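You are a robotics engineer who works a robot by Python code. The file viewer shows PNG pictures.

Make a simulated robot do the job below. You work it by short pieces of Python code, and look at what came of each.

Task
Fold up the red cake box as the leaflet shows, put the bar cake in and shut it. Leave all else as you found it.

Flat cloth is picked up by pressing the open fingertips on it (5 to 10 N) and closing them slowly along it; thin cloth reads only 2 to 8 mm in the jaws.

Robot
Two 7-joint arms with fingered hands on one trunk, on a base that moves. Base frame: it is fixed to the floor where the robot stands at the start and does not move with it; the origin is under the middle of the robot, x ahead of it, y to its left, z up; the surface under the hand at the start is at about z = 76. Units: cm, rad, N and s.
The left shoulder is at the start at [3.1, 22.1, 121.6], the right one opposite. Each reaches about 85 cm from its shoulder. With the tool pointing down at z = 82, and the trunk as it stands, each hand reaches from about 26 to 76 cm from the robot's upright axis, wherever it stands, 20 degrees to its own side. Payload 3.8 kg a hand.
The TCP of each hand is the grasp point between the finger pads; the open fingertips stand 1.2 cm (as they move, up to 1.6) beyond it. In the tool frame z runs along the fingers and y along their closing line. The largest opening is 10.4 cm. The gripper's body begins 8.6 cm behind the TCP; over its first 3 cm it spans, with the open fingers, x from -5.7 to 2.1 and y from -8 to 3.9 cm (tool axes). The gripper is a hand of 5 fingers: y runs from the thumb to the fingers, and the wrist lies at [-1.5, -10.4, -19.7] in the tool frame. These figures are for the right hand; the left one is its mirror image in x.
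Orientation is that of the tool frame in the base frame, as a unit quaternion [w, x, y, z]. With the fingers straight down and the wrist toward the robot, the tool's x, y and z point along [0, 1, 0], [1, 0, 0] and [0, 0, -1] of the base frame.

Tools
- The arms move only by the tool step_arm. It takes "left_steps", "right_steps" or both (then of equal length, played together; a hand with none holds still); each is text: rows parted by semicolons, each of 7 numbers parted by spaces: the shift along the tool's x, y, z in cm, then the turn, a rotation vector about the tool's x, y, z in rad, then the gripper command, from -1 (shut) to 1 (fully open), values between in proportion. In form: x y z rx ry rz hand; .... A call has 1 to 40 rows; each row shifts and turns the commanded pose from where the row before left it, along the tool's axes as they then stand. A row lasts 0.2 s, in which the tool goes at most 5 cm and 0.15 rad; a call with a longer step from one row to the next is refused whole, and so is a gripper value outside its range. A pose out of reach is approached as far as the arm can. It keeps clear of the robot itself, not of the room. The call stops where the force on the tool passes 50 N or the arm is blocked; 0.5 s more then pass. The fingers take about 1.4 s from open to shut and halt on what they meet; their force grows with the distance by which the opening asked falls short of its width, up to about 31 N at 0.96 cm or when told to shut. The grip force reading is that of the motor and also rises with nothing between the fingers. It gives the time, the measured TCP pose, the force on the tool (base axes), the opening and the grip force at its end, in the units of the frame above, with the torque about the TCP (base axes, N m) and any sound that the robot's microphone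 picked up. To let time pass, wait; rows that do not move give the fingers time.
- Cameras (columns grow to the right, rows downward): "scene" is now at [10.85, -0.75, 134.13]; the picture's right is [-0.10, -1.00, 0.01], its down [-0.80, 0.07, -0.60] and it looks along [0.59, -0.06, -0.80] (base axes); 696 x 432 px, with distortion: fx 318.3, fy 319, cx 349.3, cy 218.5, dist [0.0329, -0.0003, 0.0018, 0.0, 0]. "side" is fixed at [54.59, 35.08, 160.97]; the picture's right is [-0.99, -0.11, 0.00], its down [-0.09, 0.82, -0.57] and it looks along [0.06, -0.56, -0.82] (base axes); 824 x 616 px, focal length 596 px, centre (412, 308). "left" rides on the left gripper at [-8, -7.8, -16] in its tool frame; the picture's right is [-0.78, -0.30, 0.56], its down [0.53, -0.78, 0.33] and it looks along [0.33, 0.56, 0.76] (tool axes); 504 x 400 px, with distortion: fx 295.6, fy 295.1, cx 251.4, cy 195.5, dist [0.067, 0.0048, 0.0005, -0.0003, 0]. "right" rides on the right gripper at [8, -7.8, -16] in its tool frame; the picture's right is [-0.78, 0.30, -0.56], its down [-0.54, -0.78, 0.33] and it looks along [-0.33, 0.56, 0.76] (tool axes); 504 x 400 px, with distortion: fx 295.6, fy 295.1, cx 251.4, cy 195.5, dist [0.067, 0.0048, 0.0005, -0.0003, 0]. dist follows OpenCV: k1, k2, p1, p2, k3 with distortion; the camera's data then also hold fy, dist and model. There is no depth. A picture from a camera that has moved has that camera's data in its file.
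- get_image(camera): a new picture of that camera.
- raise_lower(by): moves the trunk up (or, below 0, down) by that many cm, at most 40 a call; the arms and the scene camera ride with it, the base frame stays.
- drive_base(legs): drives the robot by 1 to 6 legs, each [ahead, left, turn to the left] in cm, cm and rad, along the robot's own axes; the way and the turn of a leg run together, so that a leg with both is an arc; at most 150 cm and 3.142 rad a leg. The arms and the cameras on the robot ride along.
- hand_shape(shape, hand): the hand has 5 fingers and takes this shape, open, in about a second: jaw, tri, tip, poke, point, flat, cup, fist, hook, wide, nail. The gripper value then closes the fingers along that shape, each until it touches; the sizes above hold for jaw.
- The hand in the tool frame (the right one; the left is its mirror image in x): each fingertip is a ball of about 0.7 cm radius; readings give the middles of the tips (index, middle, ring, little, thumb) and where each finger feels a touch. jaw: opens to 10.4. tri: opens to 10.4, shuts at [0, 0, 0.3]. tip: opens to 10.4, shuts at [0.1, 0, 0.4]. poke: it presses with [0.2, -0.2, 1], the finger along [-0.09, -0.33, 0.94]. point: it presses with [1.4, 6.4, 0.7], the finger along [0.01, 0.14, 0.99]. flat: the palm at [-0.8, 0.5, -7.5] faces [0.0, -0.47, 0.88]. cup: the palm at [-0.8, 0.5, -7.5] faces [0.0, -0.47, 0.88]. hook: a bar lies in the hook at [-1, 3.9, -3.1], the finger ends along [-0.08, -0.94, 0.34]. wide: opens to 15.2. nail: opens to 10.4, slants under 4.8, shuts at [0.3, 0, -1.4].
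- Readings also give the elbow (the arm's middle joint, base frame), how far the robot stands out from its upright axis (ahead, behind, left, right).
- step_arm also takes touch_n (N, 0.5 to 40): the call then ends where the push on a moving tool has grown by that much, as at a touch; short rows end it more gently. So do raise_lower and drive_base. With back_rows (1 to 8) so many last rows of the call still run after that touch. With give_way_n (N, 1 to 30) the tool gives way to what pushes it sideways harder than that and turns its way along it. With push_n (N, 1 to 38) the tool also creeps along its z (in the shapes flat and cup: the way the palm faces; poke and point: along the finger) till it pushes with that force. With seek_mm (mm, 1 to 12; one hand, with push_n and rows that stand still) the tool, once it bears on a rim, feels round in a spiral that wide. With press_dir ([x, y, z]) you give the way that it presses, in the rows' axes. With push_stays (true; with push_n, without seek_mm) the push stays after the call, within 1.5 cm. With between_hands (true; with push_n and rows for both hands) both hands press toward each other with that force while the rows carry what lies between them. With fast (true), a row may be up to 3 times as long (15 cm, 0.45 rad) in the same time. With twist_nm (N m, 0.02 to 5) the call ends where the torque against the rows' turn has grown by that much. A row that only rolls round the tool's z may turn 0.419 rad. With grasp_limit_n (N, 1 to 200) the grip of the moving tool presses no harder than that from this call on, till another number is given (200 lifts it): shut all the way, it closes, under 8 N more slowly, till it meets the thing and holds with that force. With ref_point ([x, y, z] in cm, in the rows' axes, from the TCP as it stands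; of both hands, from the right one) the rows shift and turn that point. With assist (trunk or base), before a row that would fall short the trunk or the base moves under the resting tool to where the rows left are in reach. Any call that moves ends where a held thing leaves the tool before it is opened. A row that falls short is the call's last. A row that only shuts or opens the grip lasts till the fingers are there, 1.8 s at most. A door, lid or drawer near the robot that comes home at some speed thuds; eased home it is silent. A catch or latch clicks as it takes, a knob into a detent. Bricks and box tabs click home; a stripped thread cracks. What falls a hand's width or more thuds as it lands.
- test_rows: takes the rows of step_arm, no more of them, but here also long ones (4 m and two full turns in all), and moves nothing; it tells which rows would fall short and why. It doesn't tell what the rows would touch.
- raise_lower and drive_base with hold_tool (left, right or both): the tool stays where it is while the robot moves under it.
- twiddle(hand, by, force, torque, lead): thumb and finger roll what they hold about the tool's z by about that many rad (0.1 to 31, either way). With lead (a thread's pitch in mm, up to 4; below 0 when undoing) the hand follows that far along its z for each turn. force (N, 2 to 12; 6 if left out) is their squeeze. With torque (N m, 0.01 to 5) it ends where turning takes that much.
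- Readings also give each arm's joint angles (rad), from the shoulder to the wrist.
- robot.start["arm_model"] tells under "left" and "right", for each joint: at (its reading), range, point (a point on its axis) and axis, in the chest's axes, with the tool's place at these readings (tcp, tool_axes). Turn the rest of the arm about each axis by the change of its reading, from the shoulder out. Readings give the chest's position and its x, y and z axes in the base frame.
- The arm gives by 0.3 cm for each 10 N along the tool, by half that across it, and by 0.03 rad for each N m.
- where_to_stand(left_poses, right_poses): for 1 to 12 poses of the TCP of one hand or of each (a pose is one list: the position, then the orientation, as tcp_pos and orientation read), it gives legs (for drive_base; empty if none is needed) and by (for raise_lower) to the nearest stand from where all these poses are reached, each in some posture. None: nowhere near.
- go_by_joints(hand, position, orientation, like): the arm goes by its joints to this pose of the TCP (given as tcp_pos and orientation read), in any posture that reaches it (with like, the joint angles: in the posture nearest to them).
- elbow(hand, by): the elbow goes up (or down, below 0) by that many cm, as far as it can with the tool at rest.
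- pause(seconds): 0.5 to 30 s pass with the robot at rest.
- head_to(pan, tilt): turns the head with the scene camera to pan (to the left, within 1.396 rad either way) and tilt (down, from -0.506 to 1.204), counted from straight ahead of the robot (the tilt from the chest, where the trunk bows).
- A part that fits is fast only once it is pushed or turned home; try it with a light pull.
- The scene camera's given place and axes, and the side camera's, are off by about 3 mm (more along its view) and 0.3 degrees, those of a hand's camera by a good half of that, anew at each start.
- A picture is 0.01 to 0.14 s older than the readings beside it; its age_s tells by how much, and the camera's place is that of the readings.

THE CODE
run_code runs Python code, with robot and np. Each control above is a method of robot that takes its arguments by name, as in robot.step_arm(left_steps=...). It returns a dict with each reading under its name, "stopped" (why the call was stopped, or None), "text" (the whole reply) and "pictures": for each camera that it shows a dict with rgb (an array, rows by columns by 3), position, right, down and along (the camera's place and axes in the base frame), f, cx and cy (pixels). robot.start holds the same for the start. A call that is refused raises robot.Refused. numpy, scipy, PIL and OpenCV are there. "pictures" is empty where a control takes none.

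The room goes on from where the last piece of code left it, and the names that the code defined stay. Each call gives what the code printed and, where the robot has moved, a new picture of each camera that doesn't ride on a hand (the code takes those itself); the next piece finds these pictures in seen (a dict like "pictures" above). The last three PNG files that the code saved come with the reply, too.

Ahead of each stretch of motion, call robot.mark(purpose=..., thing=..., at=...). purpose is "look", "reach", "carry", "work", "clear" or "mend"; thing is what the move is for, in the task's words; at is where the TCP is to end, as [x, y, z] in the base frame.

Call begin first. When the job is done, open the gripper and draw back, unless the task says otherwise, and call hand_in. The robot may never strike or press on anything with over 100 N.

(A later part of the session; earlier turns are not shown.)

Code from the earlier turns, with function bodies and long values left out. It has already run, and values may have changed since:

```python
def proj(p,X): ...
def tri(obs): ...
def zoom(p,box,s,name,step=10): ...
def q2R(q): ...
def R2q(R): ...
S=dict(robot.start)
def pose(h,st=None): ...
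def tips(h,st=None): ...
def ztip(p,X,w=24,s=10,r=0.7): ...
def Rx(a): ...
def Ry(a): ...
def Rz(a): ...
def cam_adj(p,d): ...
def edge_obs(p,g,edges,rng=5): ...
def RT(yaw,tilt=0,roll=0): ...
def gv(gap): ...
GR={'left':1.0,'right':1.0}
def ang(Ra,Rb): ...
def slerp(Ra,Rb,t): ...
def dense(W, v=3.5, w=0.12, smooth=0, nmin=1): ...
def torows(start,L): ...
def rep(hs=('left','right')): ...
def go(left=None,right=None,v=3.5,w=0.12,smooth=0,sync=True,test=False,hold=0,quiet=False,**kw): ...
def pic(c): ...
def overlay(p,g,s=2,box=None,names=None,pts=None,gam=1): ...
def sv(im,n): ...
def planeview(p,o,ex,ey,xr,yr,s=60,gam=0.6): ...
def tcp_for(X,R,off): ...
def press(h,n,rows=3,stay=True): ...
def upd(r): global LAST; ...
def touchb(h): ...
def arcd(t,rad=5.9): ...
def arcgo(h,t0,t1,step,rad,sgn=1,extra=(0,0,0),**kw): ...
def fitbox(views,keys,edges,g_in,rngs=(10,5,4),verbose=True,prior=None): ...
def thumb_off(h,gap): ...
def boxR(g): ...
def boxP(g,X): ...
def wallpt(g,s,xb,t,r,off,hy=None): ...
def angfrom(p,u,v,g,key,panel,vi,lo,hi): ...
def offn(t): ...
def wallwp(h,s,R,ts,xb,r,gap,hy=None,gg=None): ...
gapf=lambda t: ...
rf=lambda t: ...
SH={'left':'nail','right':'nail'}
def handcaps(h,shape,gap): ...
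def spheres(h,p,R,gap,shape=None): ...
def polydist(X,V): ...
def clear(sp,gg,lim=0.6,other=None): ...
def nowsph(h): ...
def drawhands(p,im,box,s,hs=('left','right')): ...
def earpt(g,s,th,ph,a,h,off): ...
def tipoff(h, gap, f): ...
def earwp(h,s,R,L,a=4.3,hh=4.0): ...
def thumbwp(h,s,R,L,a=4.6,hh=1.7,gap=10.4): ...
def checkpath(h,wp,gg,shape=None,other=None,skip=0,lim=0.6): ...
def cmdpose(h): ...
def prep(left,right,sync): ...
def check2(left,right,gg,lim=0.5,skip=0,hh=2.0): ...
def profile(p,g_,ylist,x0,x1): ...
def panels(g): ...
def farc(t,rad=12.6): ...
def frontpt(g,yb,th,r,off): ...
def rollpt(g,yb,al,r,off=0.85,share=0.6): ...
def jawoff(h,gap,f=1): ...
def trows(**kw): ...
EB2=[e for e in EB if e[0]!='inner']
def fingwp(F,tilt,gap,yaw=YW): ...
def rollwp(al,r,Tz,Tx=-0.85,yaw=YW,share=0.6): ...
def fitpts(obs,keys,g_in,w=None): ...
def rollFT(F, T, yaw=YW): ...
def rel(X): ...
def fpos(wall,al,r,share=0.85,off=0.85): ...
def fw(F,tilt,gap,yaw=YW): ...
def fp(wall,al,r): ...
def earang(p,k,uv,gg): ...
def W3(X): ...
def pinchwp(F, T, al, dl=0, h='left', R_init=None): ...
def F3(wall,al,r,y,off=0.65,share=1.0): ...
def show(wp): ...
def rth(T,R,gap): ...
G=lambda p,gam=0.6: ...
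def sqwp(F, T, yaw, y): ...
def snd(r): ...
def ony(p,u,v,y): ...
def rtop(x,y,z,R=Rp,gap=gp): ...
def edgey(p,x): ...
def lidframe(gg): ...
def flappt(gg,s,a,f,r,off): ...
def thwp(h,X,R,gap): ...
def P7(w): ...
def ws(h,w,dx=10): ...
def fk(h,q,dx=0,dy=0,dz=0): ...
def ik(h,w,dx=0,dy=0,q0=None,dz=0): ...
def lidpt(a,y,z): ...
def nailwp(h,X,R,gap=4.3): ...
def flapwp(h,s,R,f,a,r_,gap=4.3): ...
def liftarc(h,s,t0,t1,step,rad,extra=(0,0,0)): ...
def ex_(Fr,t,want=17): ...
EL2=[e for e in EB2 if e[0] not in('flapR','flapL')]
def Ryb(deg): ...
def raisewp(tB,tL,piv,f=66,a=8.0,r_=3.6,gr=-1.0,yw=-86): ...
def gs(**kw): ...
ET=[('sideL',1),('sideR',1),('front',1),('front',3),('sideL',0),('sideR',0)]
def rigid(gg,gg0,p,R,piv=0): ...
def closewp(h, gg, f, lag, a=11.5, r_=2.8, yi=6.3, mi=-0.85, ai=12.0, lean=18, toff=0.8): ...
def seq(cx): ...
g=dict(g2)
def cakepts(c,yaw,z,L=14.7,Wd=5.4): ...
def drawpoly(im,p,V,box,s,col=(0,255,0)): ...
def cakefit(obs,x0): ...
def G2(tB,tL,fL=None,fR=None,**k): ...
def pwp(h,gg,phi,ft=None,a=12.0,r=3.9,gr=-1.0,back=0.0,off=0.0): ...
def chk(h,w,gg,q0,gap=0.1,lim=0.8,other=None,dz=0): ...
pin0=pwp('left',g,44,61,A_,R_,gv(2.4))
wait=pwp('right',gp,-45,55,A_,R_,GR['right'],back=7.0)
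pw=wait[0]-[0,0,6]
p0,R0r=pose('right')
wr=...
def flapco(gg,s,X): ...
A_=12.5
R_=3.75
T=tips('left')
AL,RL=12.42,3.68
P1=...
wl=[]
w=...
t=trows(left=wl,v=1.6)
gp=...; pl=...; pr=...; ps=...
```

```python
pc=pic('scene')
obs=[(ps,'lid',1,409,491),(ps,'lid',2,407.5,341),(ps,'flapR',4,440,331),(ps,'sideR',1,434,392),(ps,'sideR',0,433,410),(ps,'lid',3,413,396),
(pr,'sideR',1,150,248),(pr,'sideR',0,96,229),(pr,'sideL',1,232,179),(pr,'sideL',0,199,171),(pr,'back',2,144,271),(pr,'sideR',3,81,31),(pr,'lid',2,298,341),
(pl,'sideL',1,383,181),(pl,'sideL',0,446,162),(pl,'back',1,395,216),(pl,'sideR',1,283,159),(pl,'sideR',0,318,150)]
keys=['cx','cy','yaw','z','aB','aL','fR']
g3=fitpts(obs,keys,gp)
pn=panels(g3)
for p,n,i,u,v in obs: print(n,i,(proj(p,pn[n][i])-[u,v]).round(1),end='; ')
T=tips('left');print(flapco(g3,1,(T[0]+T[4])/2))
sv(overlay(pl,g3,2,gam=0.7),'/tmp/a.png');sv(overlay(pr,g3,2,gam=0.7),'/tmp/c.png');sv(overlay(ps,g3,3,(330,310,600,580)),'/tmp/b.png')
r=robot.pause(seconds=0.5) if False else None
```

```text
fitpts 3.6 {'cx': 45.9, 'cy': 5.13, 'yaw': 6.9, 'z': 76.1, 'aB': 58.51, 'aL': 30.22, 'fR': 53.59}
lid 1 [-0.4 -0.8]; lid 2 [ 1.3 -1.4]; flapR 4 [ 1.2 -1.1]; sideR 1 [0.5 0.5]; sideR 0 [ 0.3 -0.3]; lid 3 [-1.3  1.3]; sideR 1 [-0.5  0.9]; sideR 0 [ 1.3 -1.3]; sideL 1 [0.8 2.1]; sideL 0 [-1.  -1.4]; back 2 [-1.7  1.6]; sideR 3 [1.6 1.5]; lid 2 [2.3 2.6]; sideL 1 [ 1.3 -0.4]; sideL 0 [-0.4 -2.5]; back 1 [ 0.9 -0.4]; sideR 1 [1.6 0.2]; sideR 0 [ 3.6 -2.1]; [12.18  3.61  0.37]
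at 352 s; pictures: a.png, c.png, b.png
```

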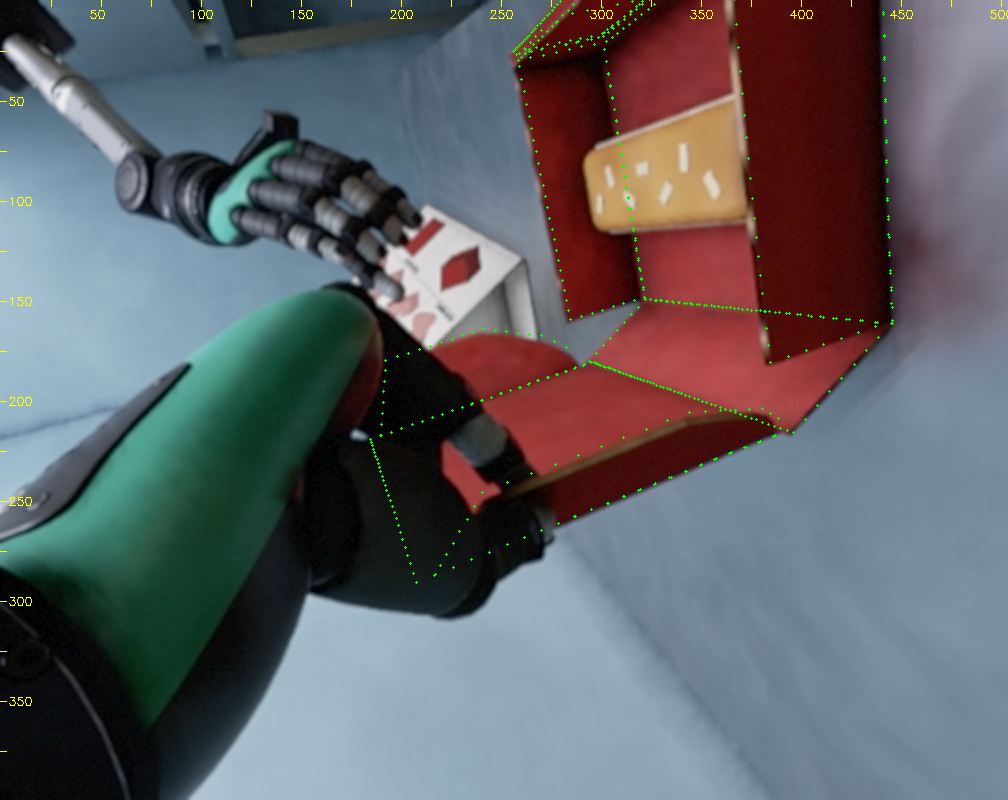

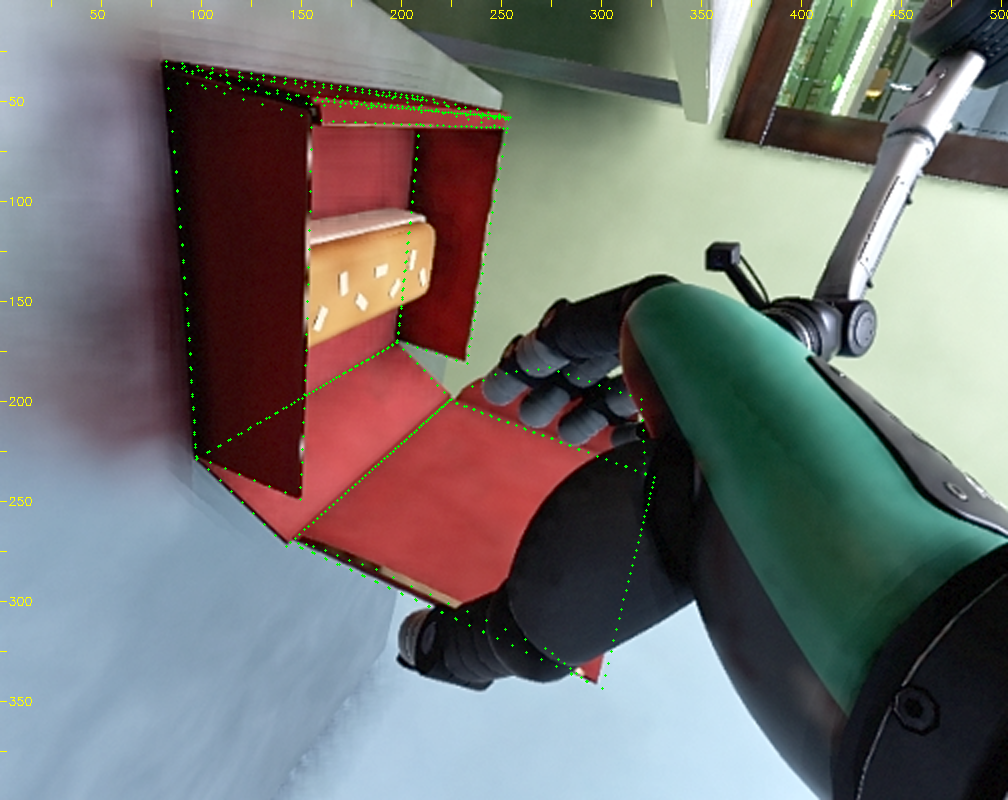

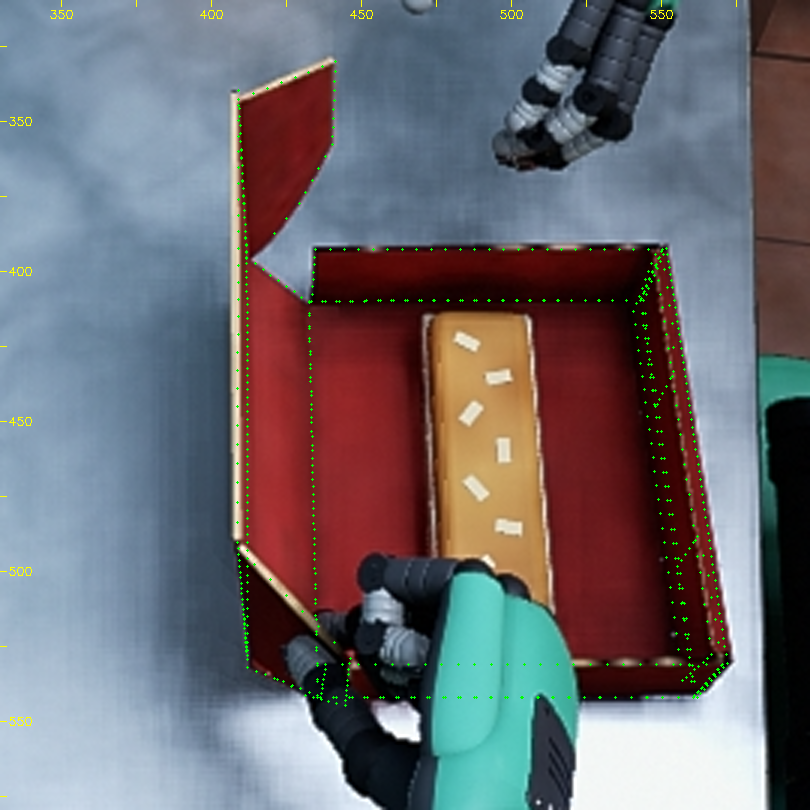

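```python
r=robot.pause(seconds=3.0);upd(r);print({k:v for k,v in r.items() if 'force' in k or 'torque' in k})
print(len(EB2),EB2,EL2,ET)
```

```text
{'left_ft_force': [0.7, 0.1, 1.0], 'left_mean force': [0.46, -0.54, 1.14], 'left_torque': [-0.05, -0.03, -0.02], 'left_gripper_force': 10.5, 'right_ft_force': [0.3, -0.5, -0.3], 'right_mean force': [0.07, -0.03, -0.01], 'right_torque': [-0.04, 0.01, -0.01], 'right_gripper_force': 0.0}
7 [('back', 0), ('back', 2), ('lid', 1), ('flapL', 3), ('flapL', 4), ('flapR', 3), ('flapR', 4)] [('back', 0), ('back', 2), ('lid', 1)] [('sideL', 1), ('sideR', 1), ('front', 1), ('front', 3), ('sideL', 0), ('sideR', 0)]
at 355 s; pictures: scene, side
```

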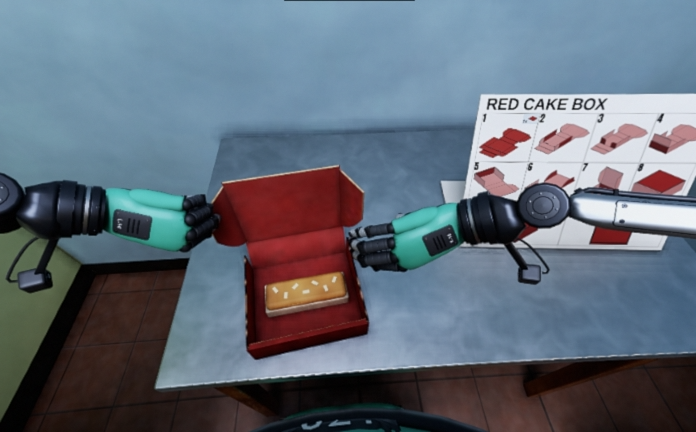

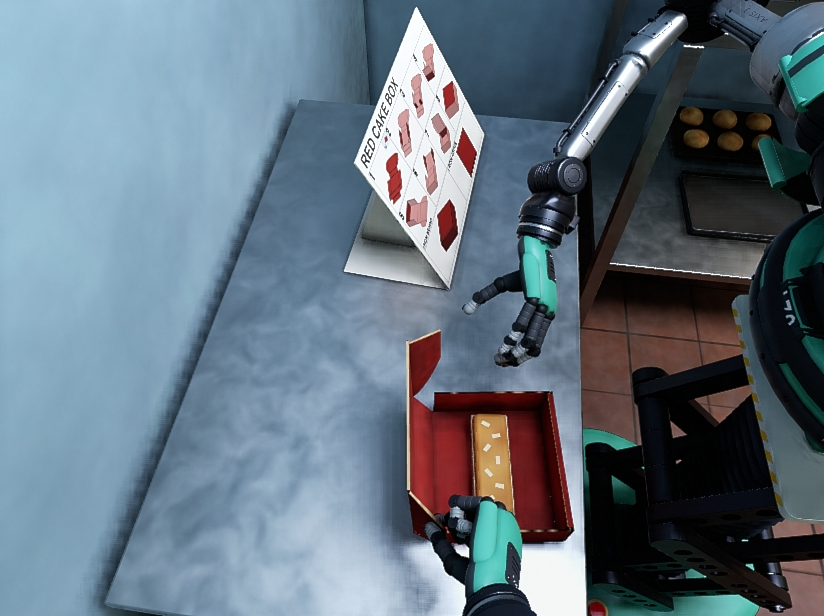

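```python
g=dict(g3);g['z']=76.25
tg=pwp('right',g,-35,56,12.4,3.7)
robot.mark(purpose='reach',thing='red cake box lid flap',at=[float(x) for x in tg[0]])
r=robot.raise_lower(by=7,hold_tool='left');upd(r);rep()
if not r['stopped']:
    upd(robot.hand_shape(shape='tip',hand='right'));SH['right']='tip';GR['right']=1.0;rep()
    print(S['chest position'],S['chest axes'])
    pl=pic('left');pr=pic('right');ps=pic('side');pc=pic('scene')
    E=[('back',0),('back',2),('lid',1),('flapR',3),('flapR',4),('flapL',3),('sideL',1),('sideR',1),('sideL',0),('sideR',0),('sideL',3),('sideR',3),('front',1),('front',3)]
    sv(overlay(pl,g,2,gam=0.7),'/tmp/a.png');sv(overlay(pr,g,2,gam=0.7),'/tmp/c.png');sv(overlay(ps,g,3,(330,280,600,580)),'/tmp/b.png')
```

```text
t 356.9 stopped: None {'left_touch': [[-0.15, 0.09, 0.4], None, None, None, [0.02, -0.17, 0.16]]}
  left tcp [53.8, 18.06, 93.76] F [0.6, -0.5, 0.6] gap 0.09 10.7 thumb [54.28 18.6  93.66] index [53.65 17.38 93.34]
  right tcp [49.07, -8.58, 98.98] F [-0.9, -0.1, 0.5] gap 7.6 0.0 thumb [ 51.87 -12.08  99.27] index [46.52 -5.12 97.77]
t 357.8 stopped: None {'left_touch': [[-0.2, 0.15, 0.42], None, None, None, [0.03, -0.21, 0.18]]}
  left tcp [53.79, 18.05, 93.81] F [0.2, -0.3, 0.4] gap 0.09 11.2 thumb [54.27 18.59 93.71] index [53.64 17.37 93.39]
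  right tcp [49.05, -8.46, 99.03] F [0.5, -0.3, -0.6] gap 10.37 0.1 thumb [ 52.62 -13.12  99.41] index [45.8  -3.61 98.35]
[8.83, 0.09, 128.74] [[0.9996, 0.0, -0.0272], [0.0, 1.0, 0.0], [0.0272, 0.0, 0.9996]]
at 358 s; pictures: scene, side, a.png, c.png, b.png
```

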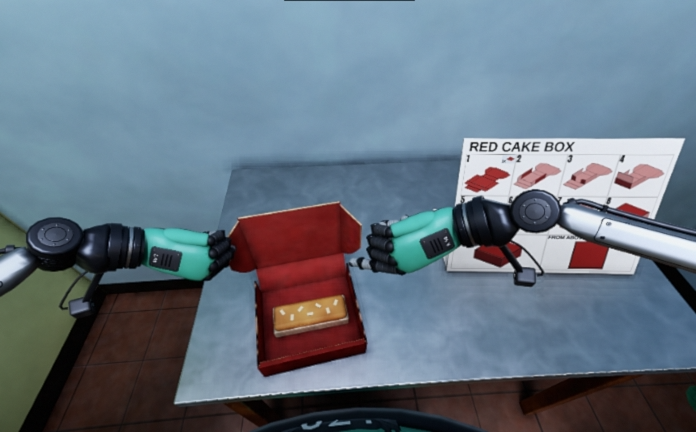

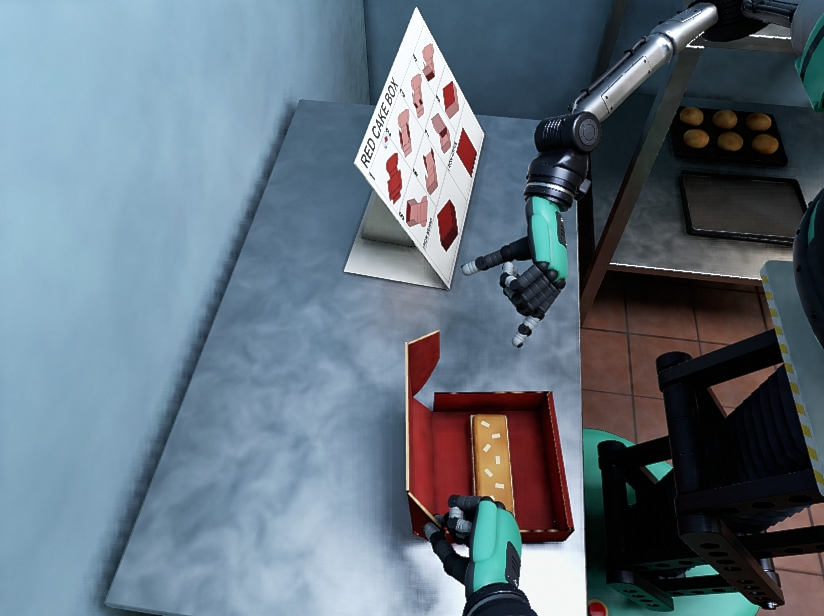

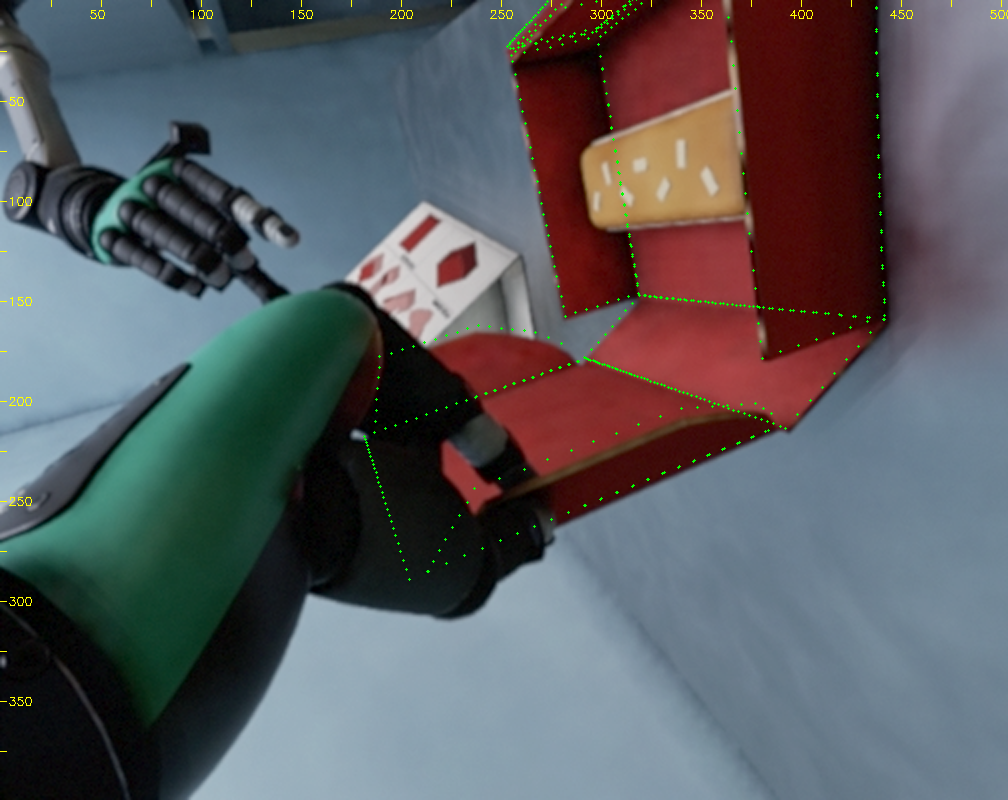

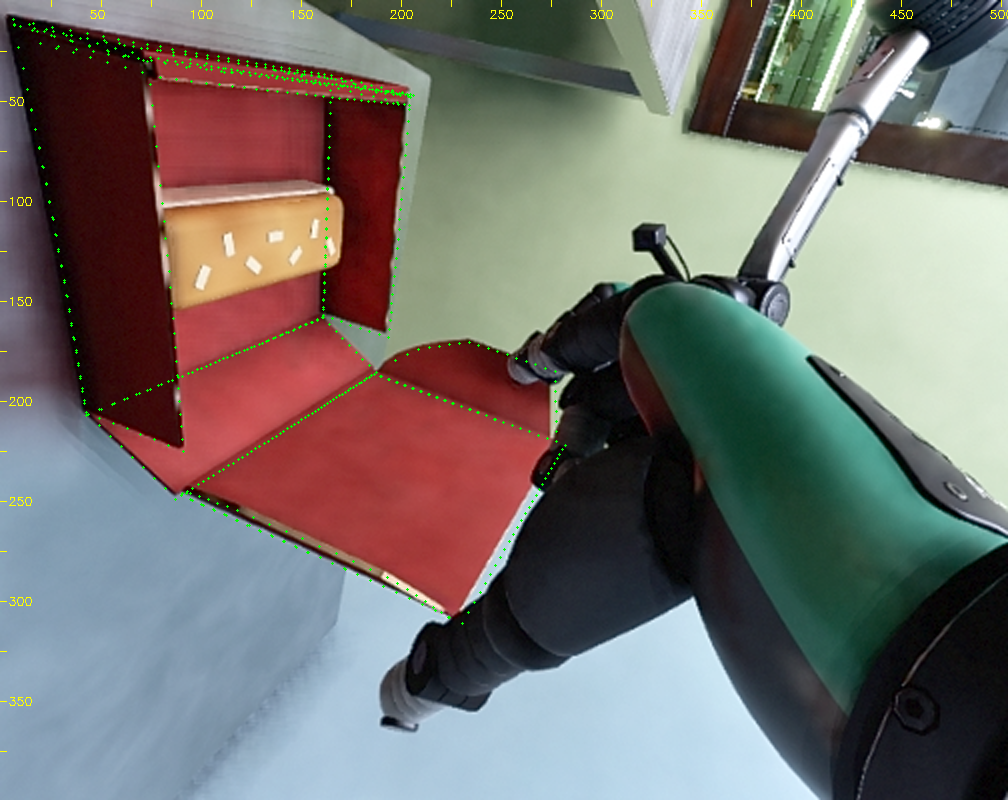

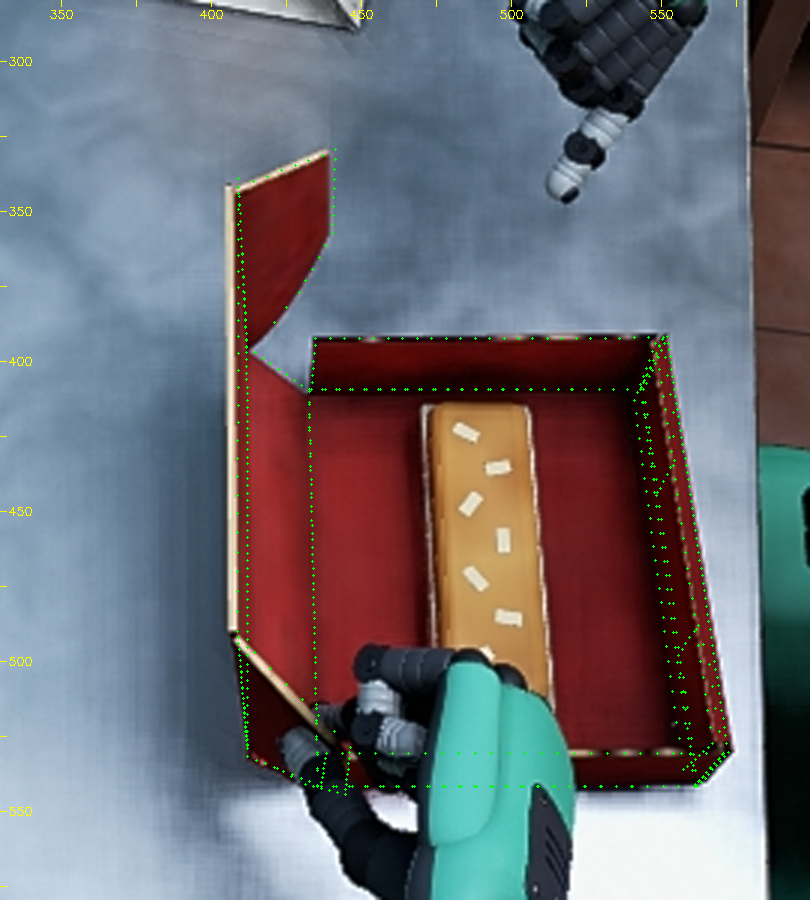

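```python
sv(zoom(pr,(80,230,260,330),6,None),'/tmp/a.png');sv(zoom(pc,(220,190,380,290),6,None),'/tmp/b.png');sv(zoom(ps,(395,320,455,405),10,None),'/tmp/c.png')
```

```text
at 358 s; pictures: a.png, b.png, c.png
```

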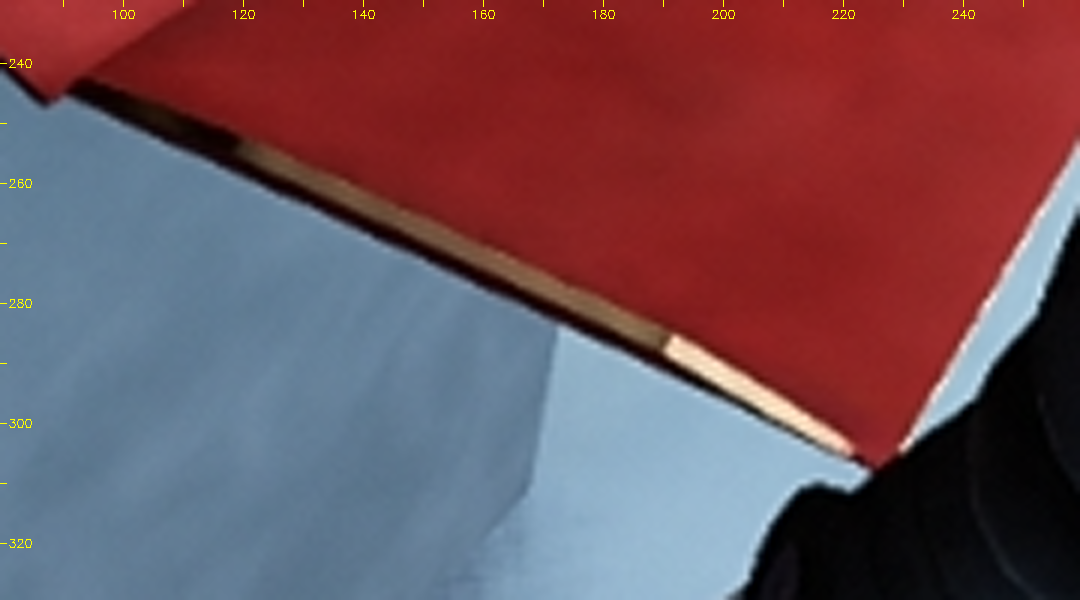

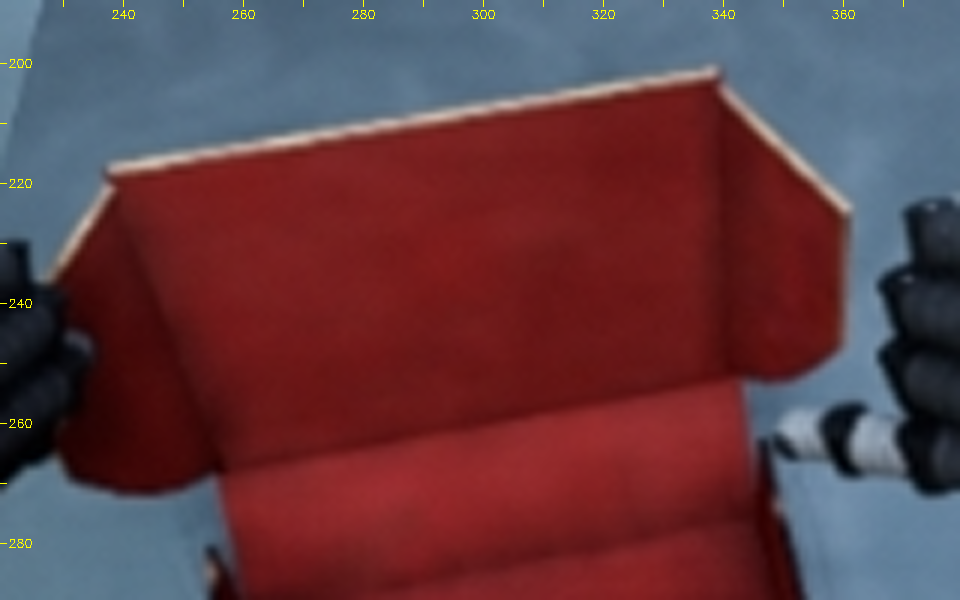

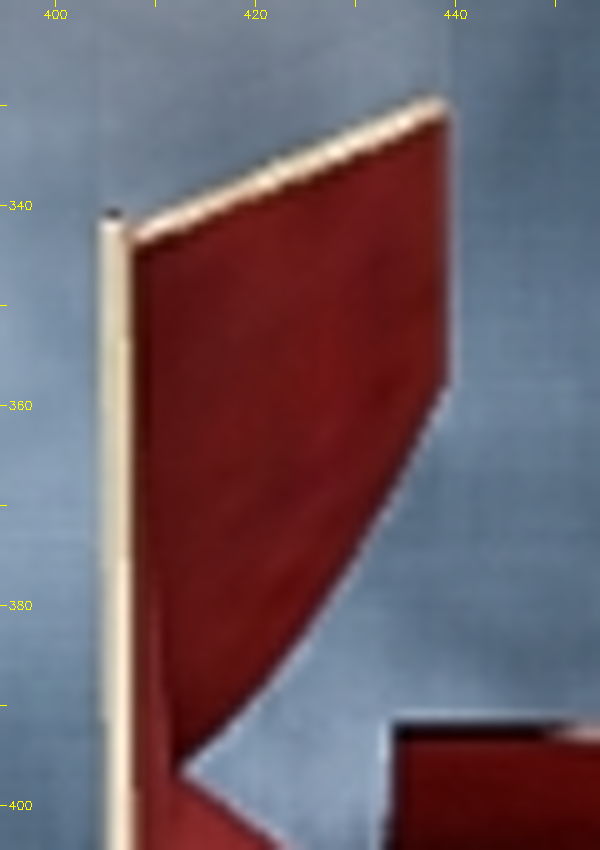

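```python
C4,e4=tri([(pr,190.7,287),(pc,360.5,224.5),(ps,438.8,330.2)]);C3,e3=tri([(pr,119.3,254),(pc,360,247),(ps,439.3,358)]);C5,e5=tri([(pr,222,304.5),(pc,339,204),(ps,407.5,343.3)])
L2,e2=tri([(pr,228,305),(pc,339,201.5),(ps,406,341.3)]);L1,e1=tri([(pc,237.3,217.5),(ps,407.3,490.5)])
for X,e in((C4,e4),(C3,e3),(C5,e5),(L2,e2),(L1,e1)): print(X.round(2),np.round(e,1),flapco(g,-1,X),(lidframe(g)[1].T@(X-lidframe(g)[0])).round(2))
```

```text
[55.5  -6.03 95.  ] [2.4 1.  0.6] [13.51  4.8   0.11] [ 13.51 -12.23   3.79]
[55.21 -6.05 87.93] [1.9 1.3 0.7] [6.44 4.9  0.02] [  6.44 -12.22   3.93]
[59.13 -2.37 96.95] [2.6 1.  1. ] [15.55 -0.32 -0.09] [15.55 -9.04 -0.21]
[59.2  -2.29 97.52] [4.3 1.2 1.4] [16.13 -0.42 -0.12] [16.13 -8.96 -0.27]
[56.92 15.81 97.72] [0.5 0.8] [ 16.33 -11.17 -14.85] [16.33  9.28 -0.18]
at 358 s; pictures: none, as the robot has not moved
```

```python
AR,RR=12.3,3.62
wr=[pwp('right',g,-34,55,AR,RR,gv(5.5),back=4.2,off=0.05),pwp('right',g,-34,55,AR,RR,gv(3.0),back=2.0,off=0.05),pwp('right',g,-34,55,AR,RR,gv(2.0),off=0.05)]
t=trows(right=wr,v=1.5);print(t);check2(None,wr,g,0.5)
if 'short' not in t:
    gs(right=wr,v=1.5)
    T=tips('right');print(flapco(g,-1,(T[0]+T[4])/2))
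    pr=pic('right');sv(overlay(pr,g,4,(130,170,330,330),pts=tips('right')[[0,4]],gam=0.7),'/tmp/c.png')
    ps=pic('side');sv(overlay(ps,g,5,(380,280,520,420),pts=tips('right')[[0,4]]),'/tmp/b.png')
```

```text
8 rows: every row is in reach
t 360.0 stopped: None {'left_touch': [[-0.42, 0.14, 0.51], None, None, None, [-0.1, -0.14, 0.16]]}
  left tcp [53.55, 18.0, 93.82] F [-0.2, 0.2, 1.4] gap 0.09 11.6 thumb [54.05 18.44 93.66] index [53.33 17.53 93.23]
  right tcp [56.02, -5.46, 93.92] F [0.2, 0.4, -1.2] gap 2.18 0.1 thumb [57.33 -6.49 93.74] index [55.16 -4.08 93.77]
[12.29  3.72  0.09]
at 360 s; pictures: scene, side, c.png, b.png
```

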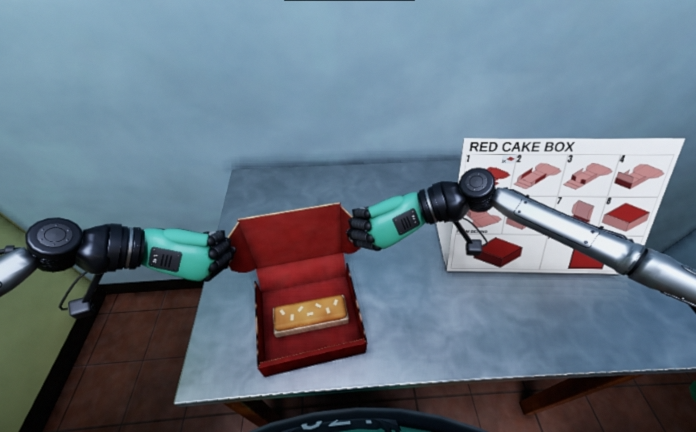

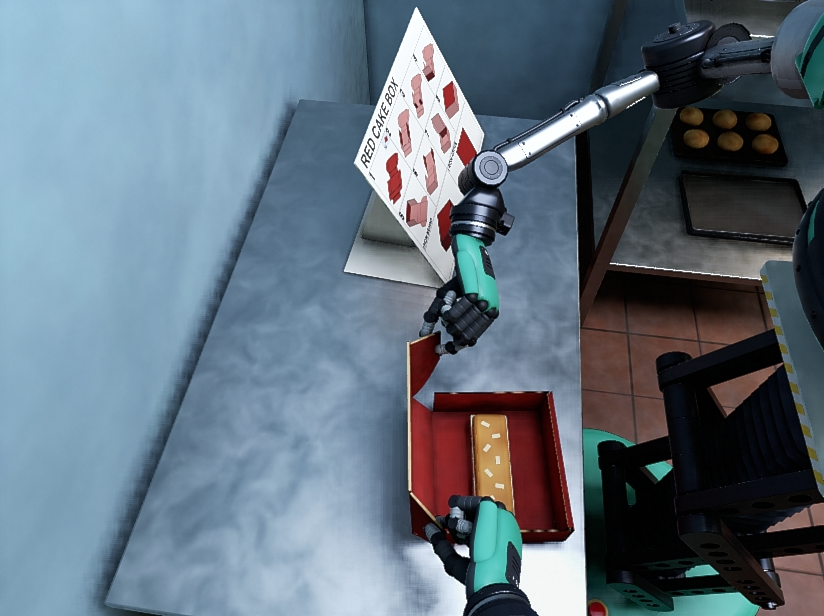

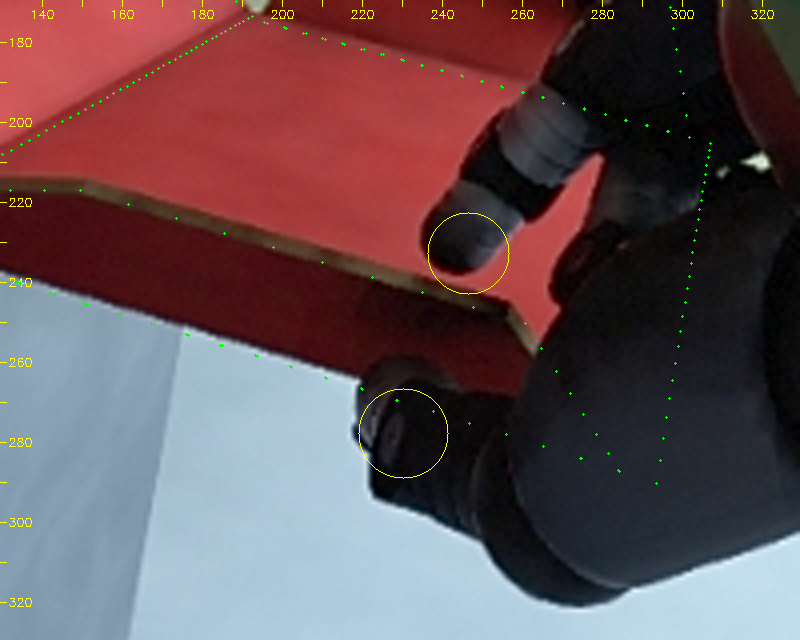

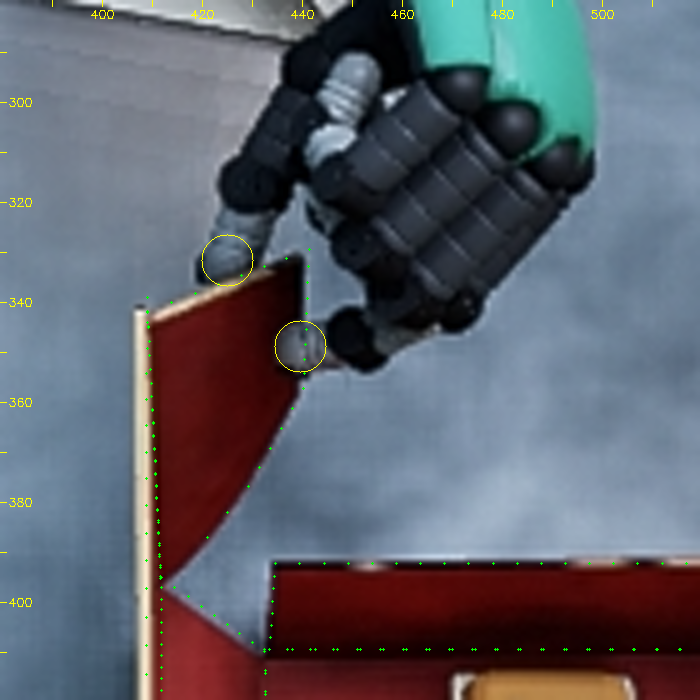

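```python
print(S['left_fingertips'])
r=go(right=[(None,None,gv(0.6)),(None,None,-1.0)],sync=False,hold=3,grasp_limit_n=11);touchb('right');touchb('left')
print(S['left_fingertips'],S['right_fingertips'],S.get('right_mean force'),S.get('left_mean force'))
for h,s in(('left',1),('right',-1)):
    T=tips(h);print(h,flapco(g,s,(T[0]+T[4])/2),flapco(g,s,T[0]),flapco(g,s,T[4]))
pl=pic('left');pr=pic('right');ps=pic('side');pc=pic('scene')
sv(overlay(pl,g,4,(190,160,410,320),pts=tips('left')[[0,4]],gam=0.6),'/tmp/a.png')
sv(overlay(pr,g,4,(110,170,330,330),pts=tips('right')[[0,4]],gam=0.6),'/tmp/c.png')
sv(overlay(ps,g,3,(350,290,600,600)),'/tmp/b.png')
```

```text
[[-0.39, 0.57, 0.38], [0.85, -0.24, -5.91], [2.51, -0.3, -6.63], [3.73, -0.58, -6.91], [-0.07, -0.62, 0.28]]
t 362.7 stopped: None {'left_touch': [[-0.15, 0.11, 0.36], None, None, None, [-0.04, -0.22, 0.3]], 'right_touch': [[0.07, 0.24, 0.34], None, None, None, [-0.05, -0.08, 0.2]]}
  left tcp [53.53, 18.01, 93.79] F [-0.4, 0.7, -0.8] gap 0.18 11.6 thumb [53.95 18.64 93.68] index [53.51 17.5  93.45]
  right tcp [56.02, -5.48, 93.92] F [1.3, -0.4, 0.9] gap 0.4 11.9 thumb [56.56 -5.77 93.78] index [55.7  -4.79 93.67]
   touch right 0 base [56.03 -5.14 93.67] rel tip (tool) [-0.01 -0.48  0.01]
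   touch right 4 base [56.22 -5.41 93.84] rel tip (tool) [-0.04  0.5  -0.04]
   touch left 0 base [53.66 17.84 93.44] rel tip (tool) [-0.07 -0.36 -0.02]
   touch left 4 base [53.84 18.09 93.6 ] rel tip (tool) [0.1  0.52 0.18]
[[-0.08, 0.47, 0.38], [0.85, -0.24, -5.91], [2.51, -0.3, -6.63], [3.73, -0.58, -6.91], [-0.14, -0.74, 0.12]] [[0.08, 0.72, 0.33], [-0.7, -0.34, -5.72], [-2.54, -0.64, -6.36], [-3.67, -0.58, -6.98], [-0.01, -0.58, 0.24]] [0.36, -0.04, 0.36] [-0.04, -0.26, 0.55]
left [12.11  3.69  0.31] [11.99  3.56 -0.29] [12.23  3.81  0.9 ]
right [1.226e+01 3.800e+00 1.000e-02] [12.2   3.78 -0.64] [12.32  3.83  0.66]
at 363 s; pictures: scene, side, a.png, c.png, b.png
```

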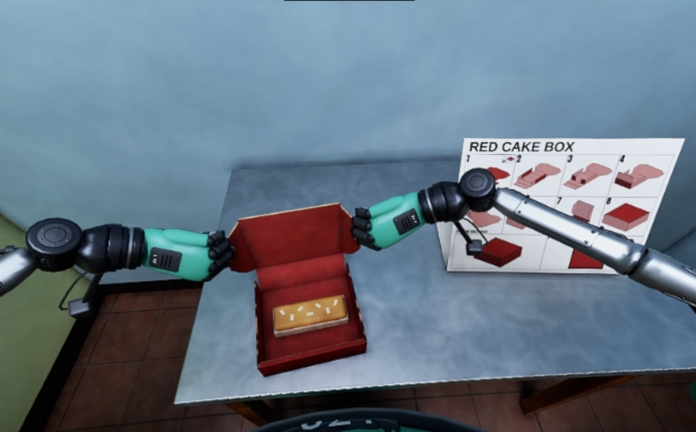

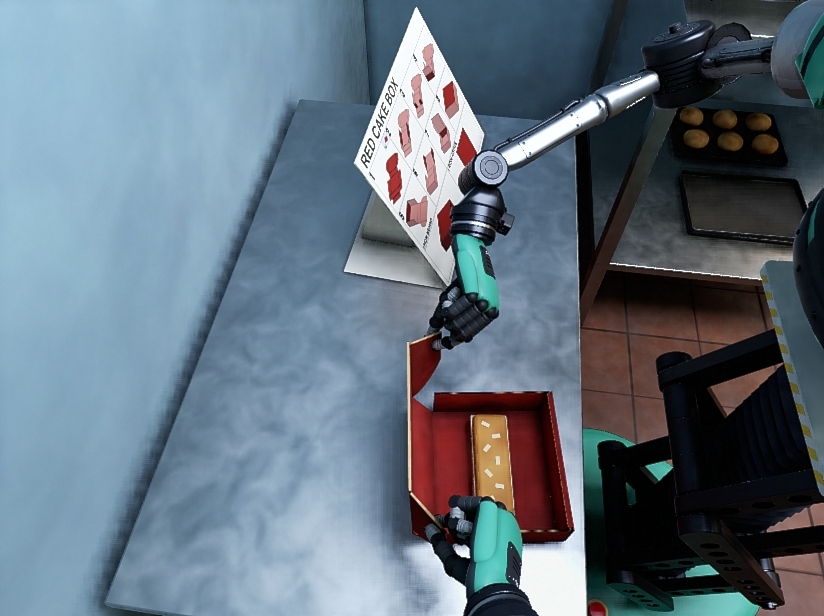

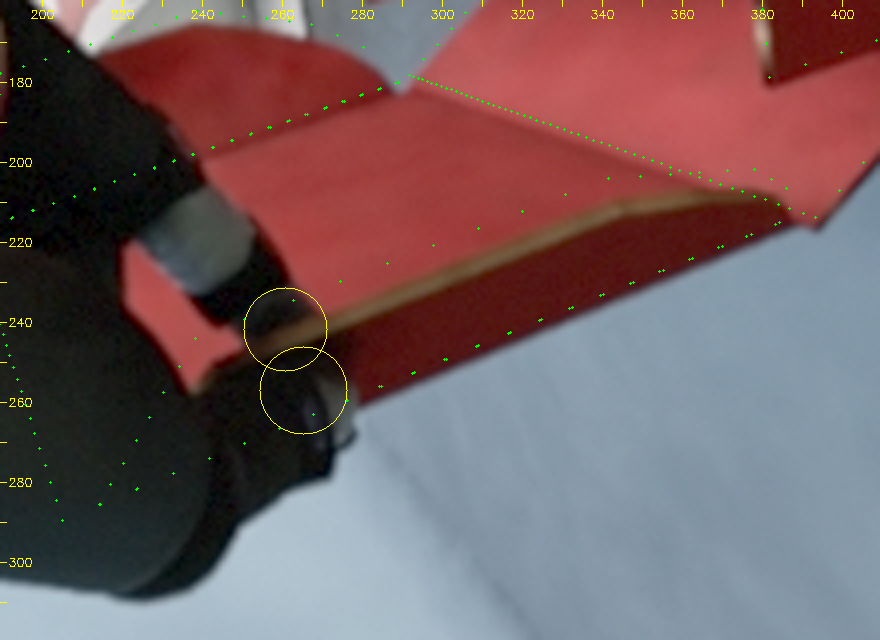

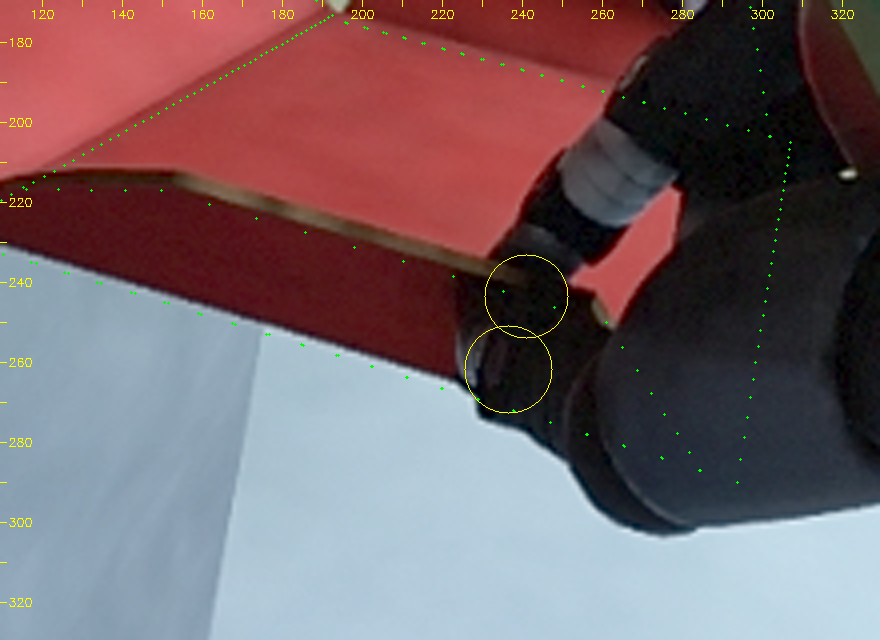

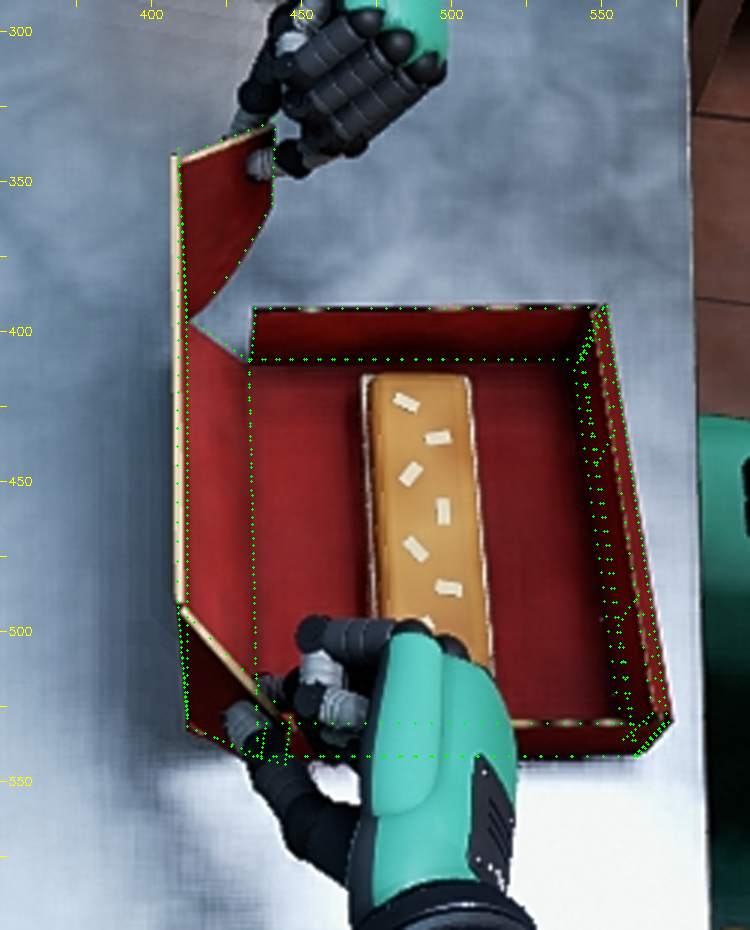

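```python
AL,RL=12.1,3.7;AR,RR=12.25,3.76
def both(P):
    wl=[];wr=[]
    for tB,tL,fL,fR,th,ftl,ftr in P:
        gg=G2(tB,tL,fL,fR);wl.append(pwp('left',gg,th-tB-tL,ftl,AL,RL));wr.append(pwp('right',gg,th-tB-tL,ftr,AR,RR))
    return wl,wr
PA=[(63,30,54,61,56,60,62),(68,30,65,70,57,68,70),(73,30,76,79,58,76,78),(78,30,86,87,59,84,85),(82,30,95,95,60,90,90)]
PB=[(86,32,95,95,62,90,90),(89,36,95,95,64,90,90),(90,43,95,95,66,90,90),(90,50,95,95,68,90,90),(90,56,95,95,70,90,90),(90,61,95,95,72,90,90)]
wl,wr=both(PA+PB)
print(trows(left=wl,right=wr,v=1.0,w=0.08))
for h,W_ in(('left',wl),('right',wr)):
    q=None
    for w,P in zip(W_,PA+PB): q=chk(h,w,G2(*P[:4]),q)
```

```text
24 rows: every row is in reach
l [51.8 17.5 93.8] e 0.0 [-0.02  1.21 -0.48  2.03  2.05 -0.52 -2.46] reach 37.9 elb [ 15.  49. 117.] zmin 92.7 {'middle-flapL': 0.67}
l [50.  16.7 93.6] e 0.0 [-0.03  1.31 -0.61  2.17  1.79 -0.21 -2.16] reach 34.3 elb [ 15.  50. 119.] zmin 92.5 {'middle-flapL': 0.7}
l [48.4 15.8 93.2] e 0.0 [ 0.45  1.39 -1.24  2.27  2.58  0.17 -2.89] reach 31.6 elb [ 17.  50. 122.] zmin 92.2 {'middle-flapL': 0.73}
l [46.9 14.9 92.7] e 0.0 [ 0.34  1.34 -1.23  2.33  2.43  0.4  -2.77] reach 30.1 elb [ 17.  50. 120.] zmin 91.7 {'middle-flapL': 0.75}
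l [45.9 14.2 92.3] e 0.0 [ 0.27  1.28 -1.24  2.35  2.33  0.56 -2.72] reach 29.7 elb [ 16.  49. 118.] zmin 91.2 {'middle-flapL': 0.76}
l [44.5 14.  91.4] e 0.0 [ 0.21  1.27 -1.26  2.33  2.18  0.6  -2.65] reach 30.0 elb [ 16.  49. 118.] zmin 89.7 {'middle-flapL': 0.76}
l [43.2 13.8 90.3] e 0.0 [ 0.16  1.24 -1.29  2.3   2.03  0.64 -2.59] reach 30.9 elb [ 15.  49. 117.] zmin 87.9 {'middle-flapL': 0.73}
l [42.1 13.7 88.8] e 0.0 [ 0.12  1.21 -1.31  2.25  1.89  0.68 -2.52] reach 32.3 elb [ 15.  48. 116.] zmin 85.8 {'middle-flapL': 0.67}
l [41.4 13.6 87.4] e 0.0 [ 0.1   1.17 -1.34  2.19  1.78  0.71 -2.47] reach 33.9 elb [ 15.  48. 115.] zmin 83.7 {'middle-flapL': 0.58}
l [40.9 13.6 86.1] e 0.0 [ 0.09  1.13 -1.36  2.12  1.68  0.74 -2.42] reach 35.5 elb [ 14.  47. 114.] zmin 81.8 {'middle-flapL': 0.5}
l [40.6 13.5 85.1] e 0.0 [ 0.08  1.09 -1.37  2.06  1.6   0.78 -2.38] reach 37.0 elb [ 14.  47. 113.] zmin 80.1 {'ring-lid': 0.79, 'middle-flapL': 0.42}
r [54.3 -5.2 93.9] e 0.0 [ 0.54  0.94 -0.98  1.9   1.83 -0.6  -2.26] reach 41.1 elb [ 24. -44. 113.] zmin 92.9 {}
r [52.4 -4.8 93.7] e 0.0 [ 0.45  0.99 -0.99  2.04  1.45 -0.42 -1.89] reach 37.5 elb [ 22. -45. 113.] zmin 92.7 {}
r [50.7 -4.4 93.3] e 0.0 [ 0.15  0.9  -0.77  2.15  0.95 -0.44 -1.53] reach 34.9 elb [ 17. -44. 109.] zmin 92.3 {}
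r [49.1 -4.1 92.8] e 0.0 [-0.09  0.76 -0.62  2.21  0.64 -0.48 -1.39] reach 33.3 elb [ 13. -41. 106.] zmin 91.8 {}
r [48.  -3.7 92.4] e 0.0 [-0.24  0.65 -0.56  2.23  0.48 -0.46 -1.36] reach 32.8 elb [  9. -38. 105.] zmin 91.3 {}
r [46.5 -3.8 91.5] e 0.0 [-0.31  0.66 -0.56  2.23  0.44 -0.38 -1.38] reach 32.8 elb [  7. -39. 105.] zmin 89.8 {}
r [45.2 -4.  90.3] e 0.0 [-0.37  0.66 -0.56  2.21  0.4  -0.29 -1.41] reach 33.3 elb [  6. -39. 106.] zmin 88.0 {}
r [44.1 -4.1 88.8] e 0.0 [-0.41  0.66 -0.57  2.16  0.37 -0.19 -1.44] reach 34.4 elb [  5. -39. 106.] zmin 85.8 {}
r [43.4 -4.2 87.4] e 0.0 [-0.43  0.66 -0.59  2.11  0.35 -0.09 -1.46] reach 35.8 elb [  4. -39. 106.] zmin 83.8 {'middle-flapR': 0.74}
r [42.9 -4.3 86.2] e 0.0 [-0.43  0.65 -0.62  2.05  0.33 -0.01 -1.48] reach 37.2 elb [  4. -38. 106.] zmin 81.8 {'middle-flapR': 0.66}
r [42.6 -4.3 85.1] e 0.0 [-0.43  0.64 -0.64  2.    0.31  0.07 -1.5 ] reach 38.7 elb [  4. -38. 106.] zmin 80.1 {'middle-flapR': 0.58}
at 363 s; pictures: scene, side
```

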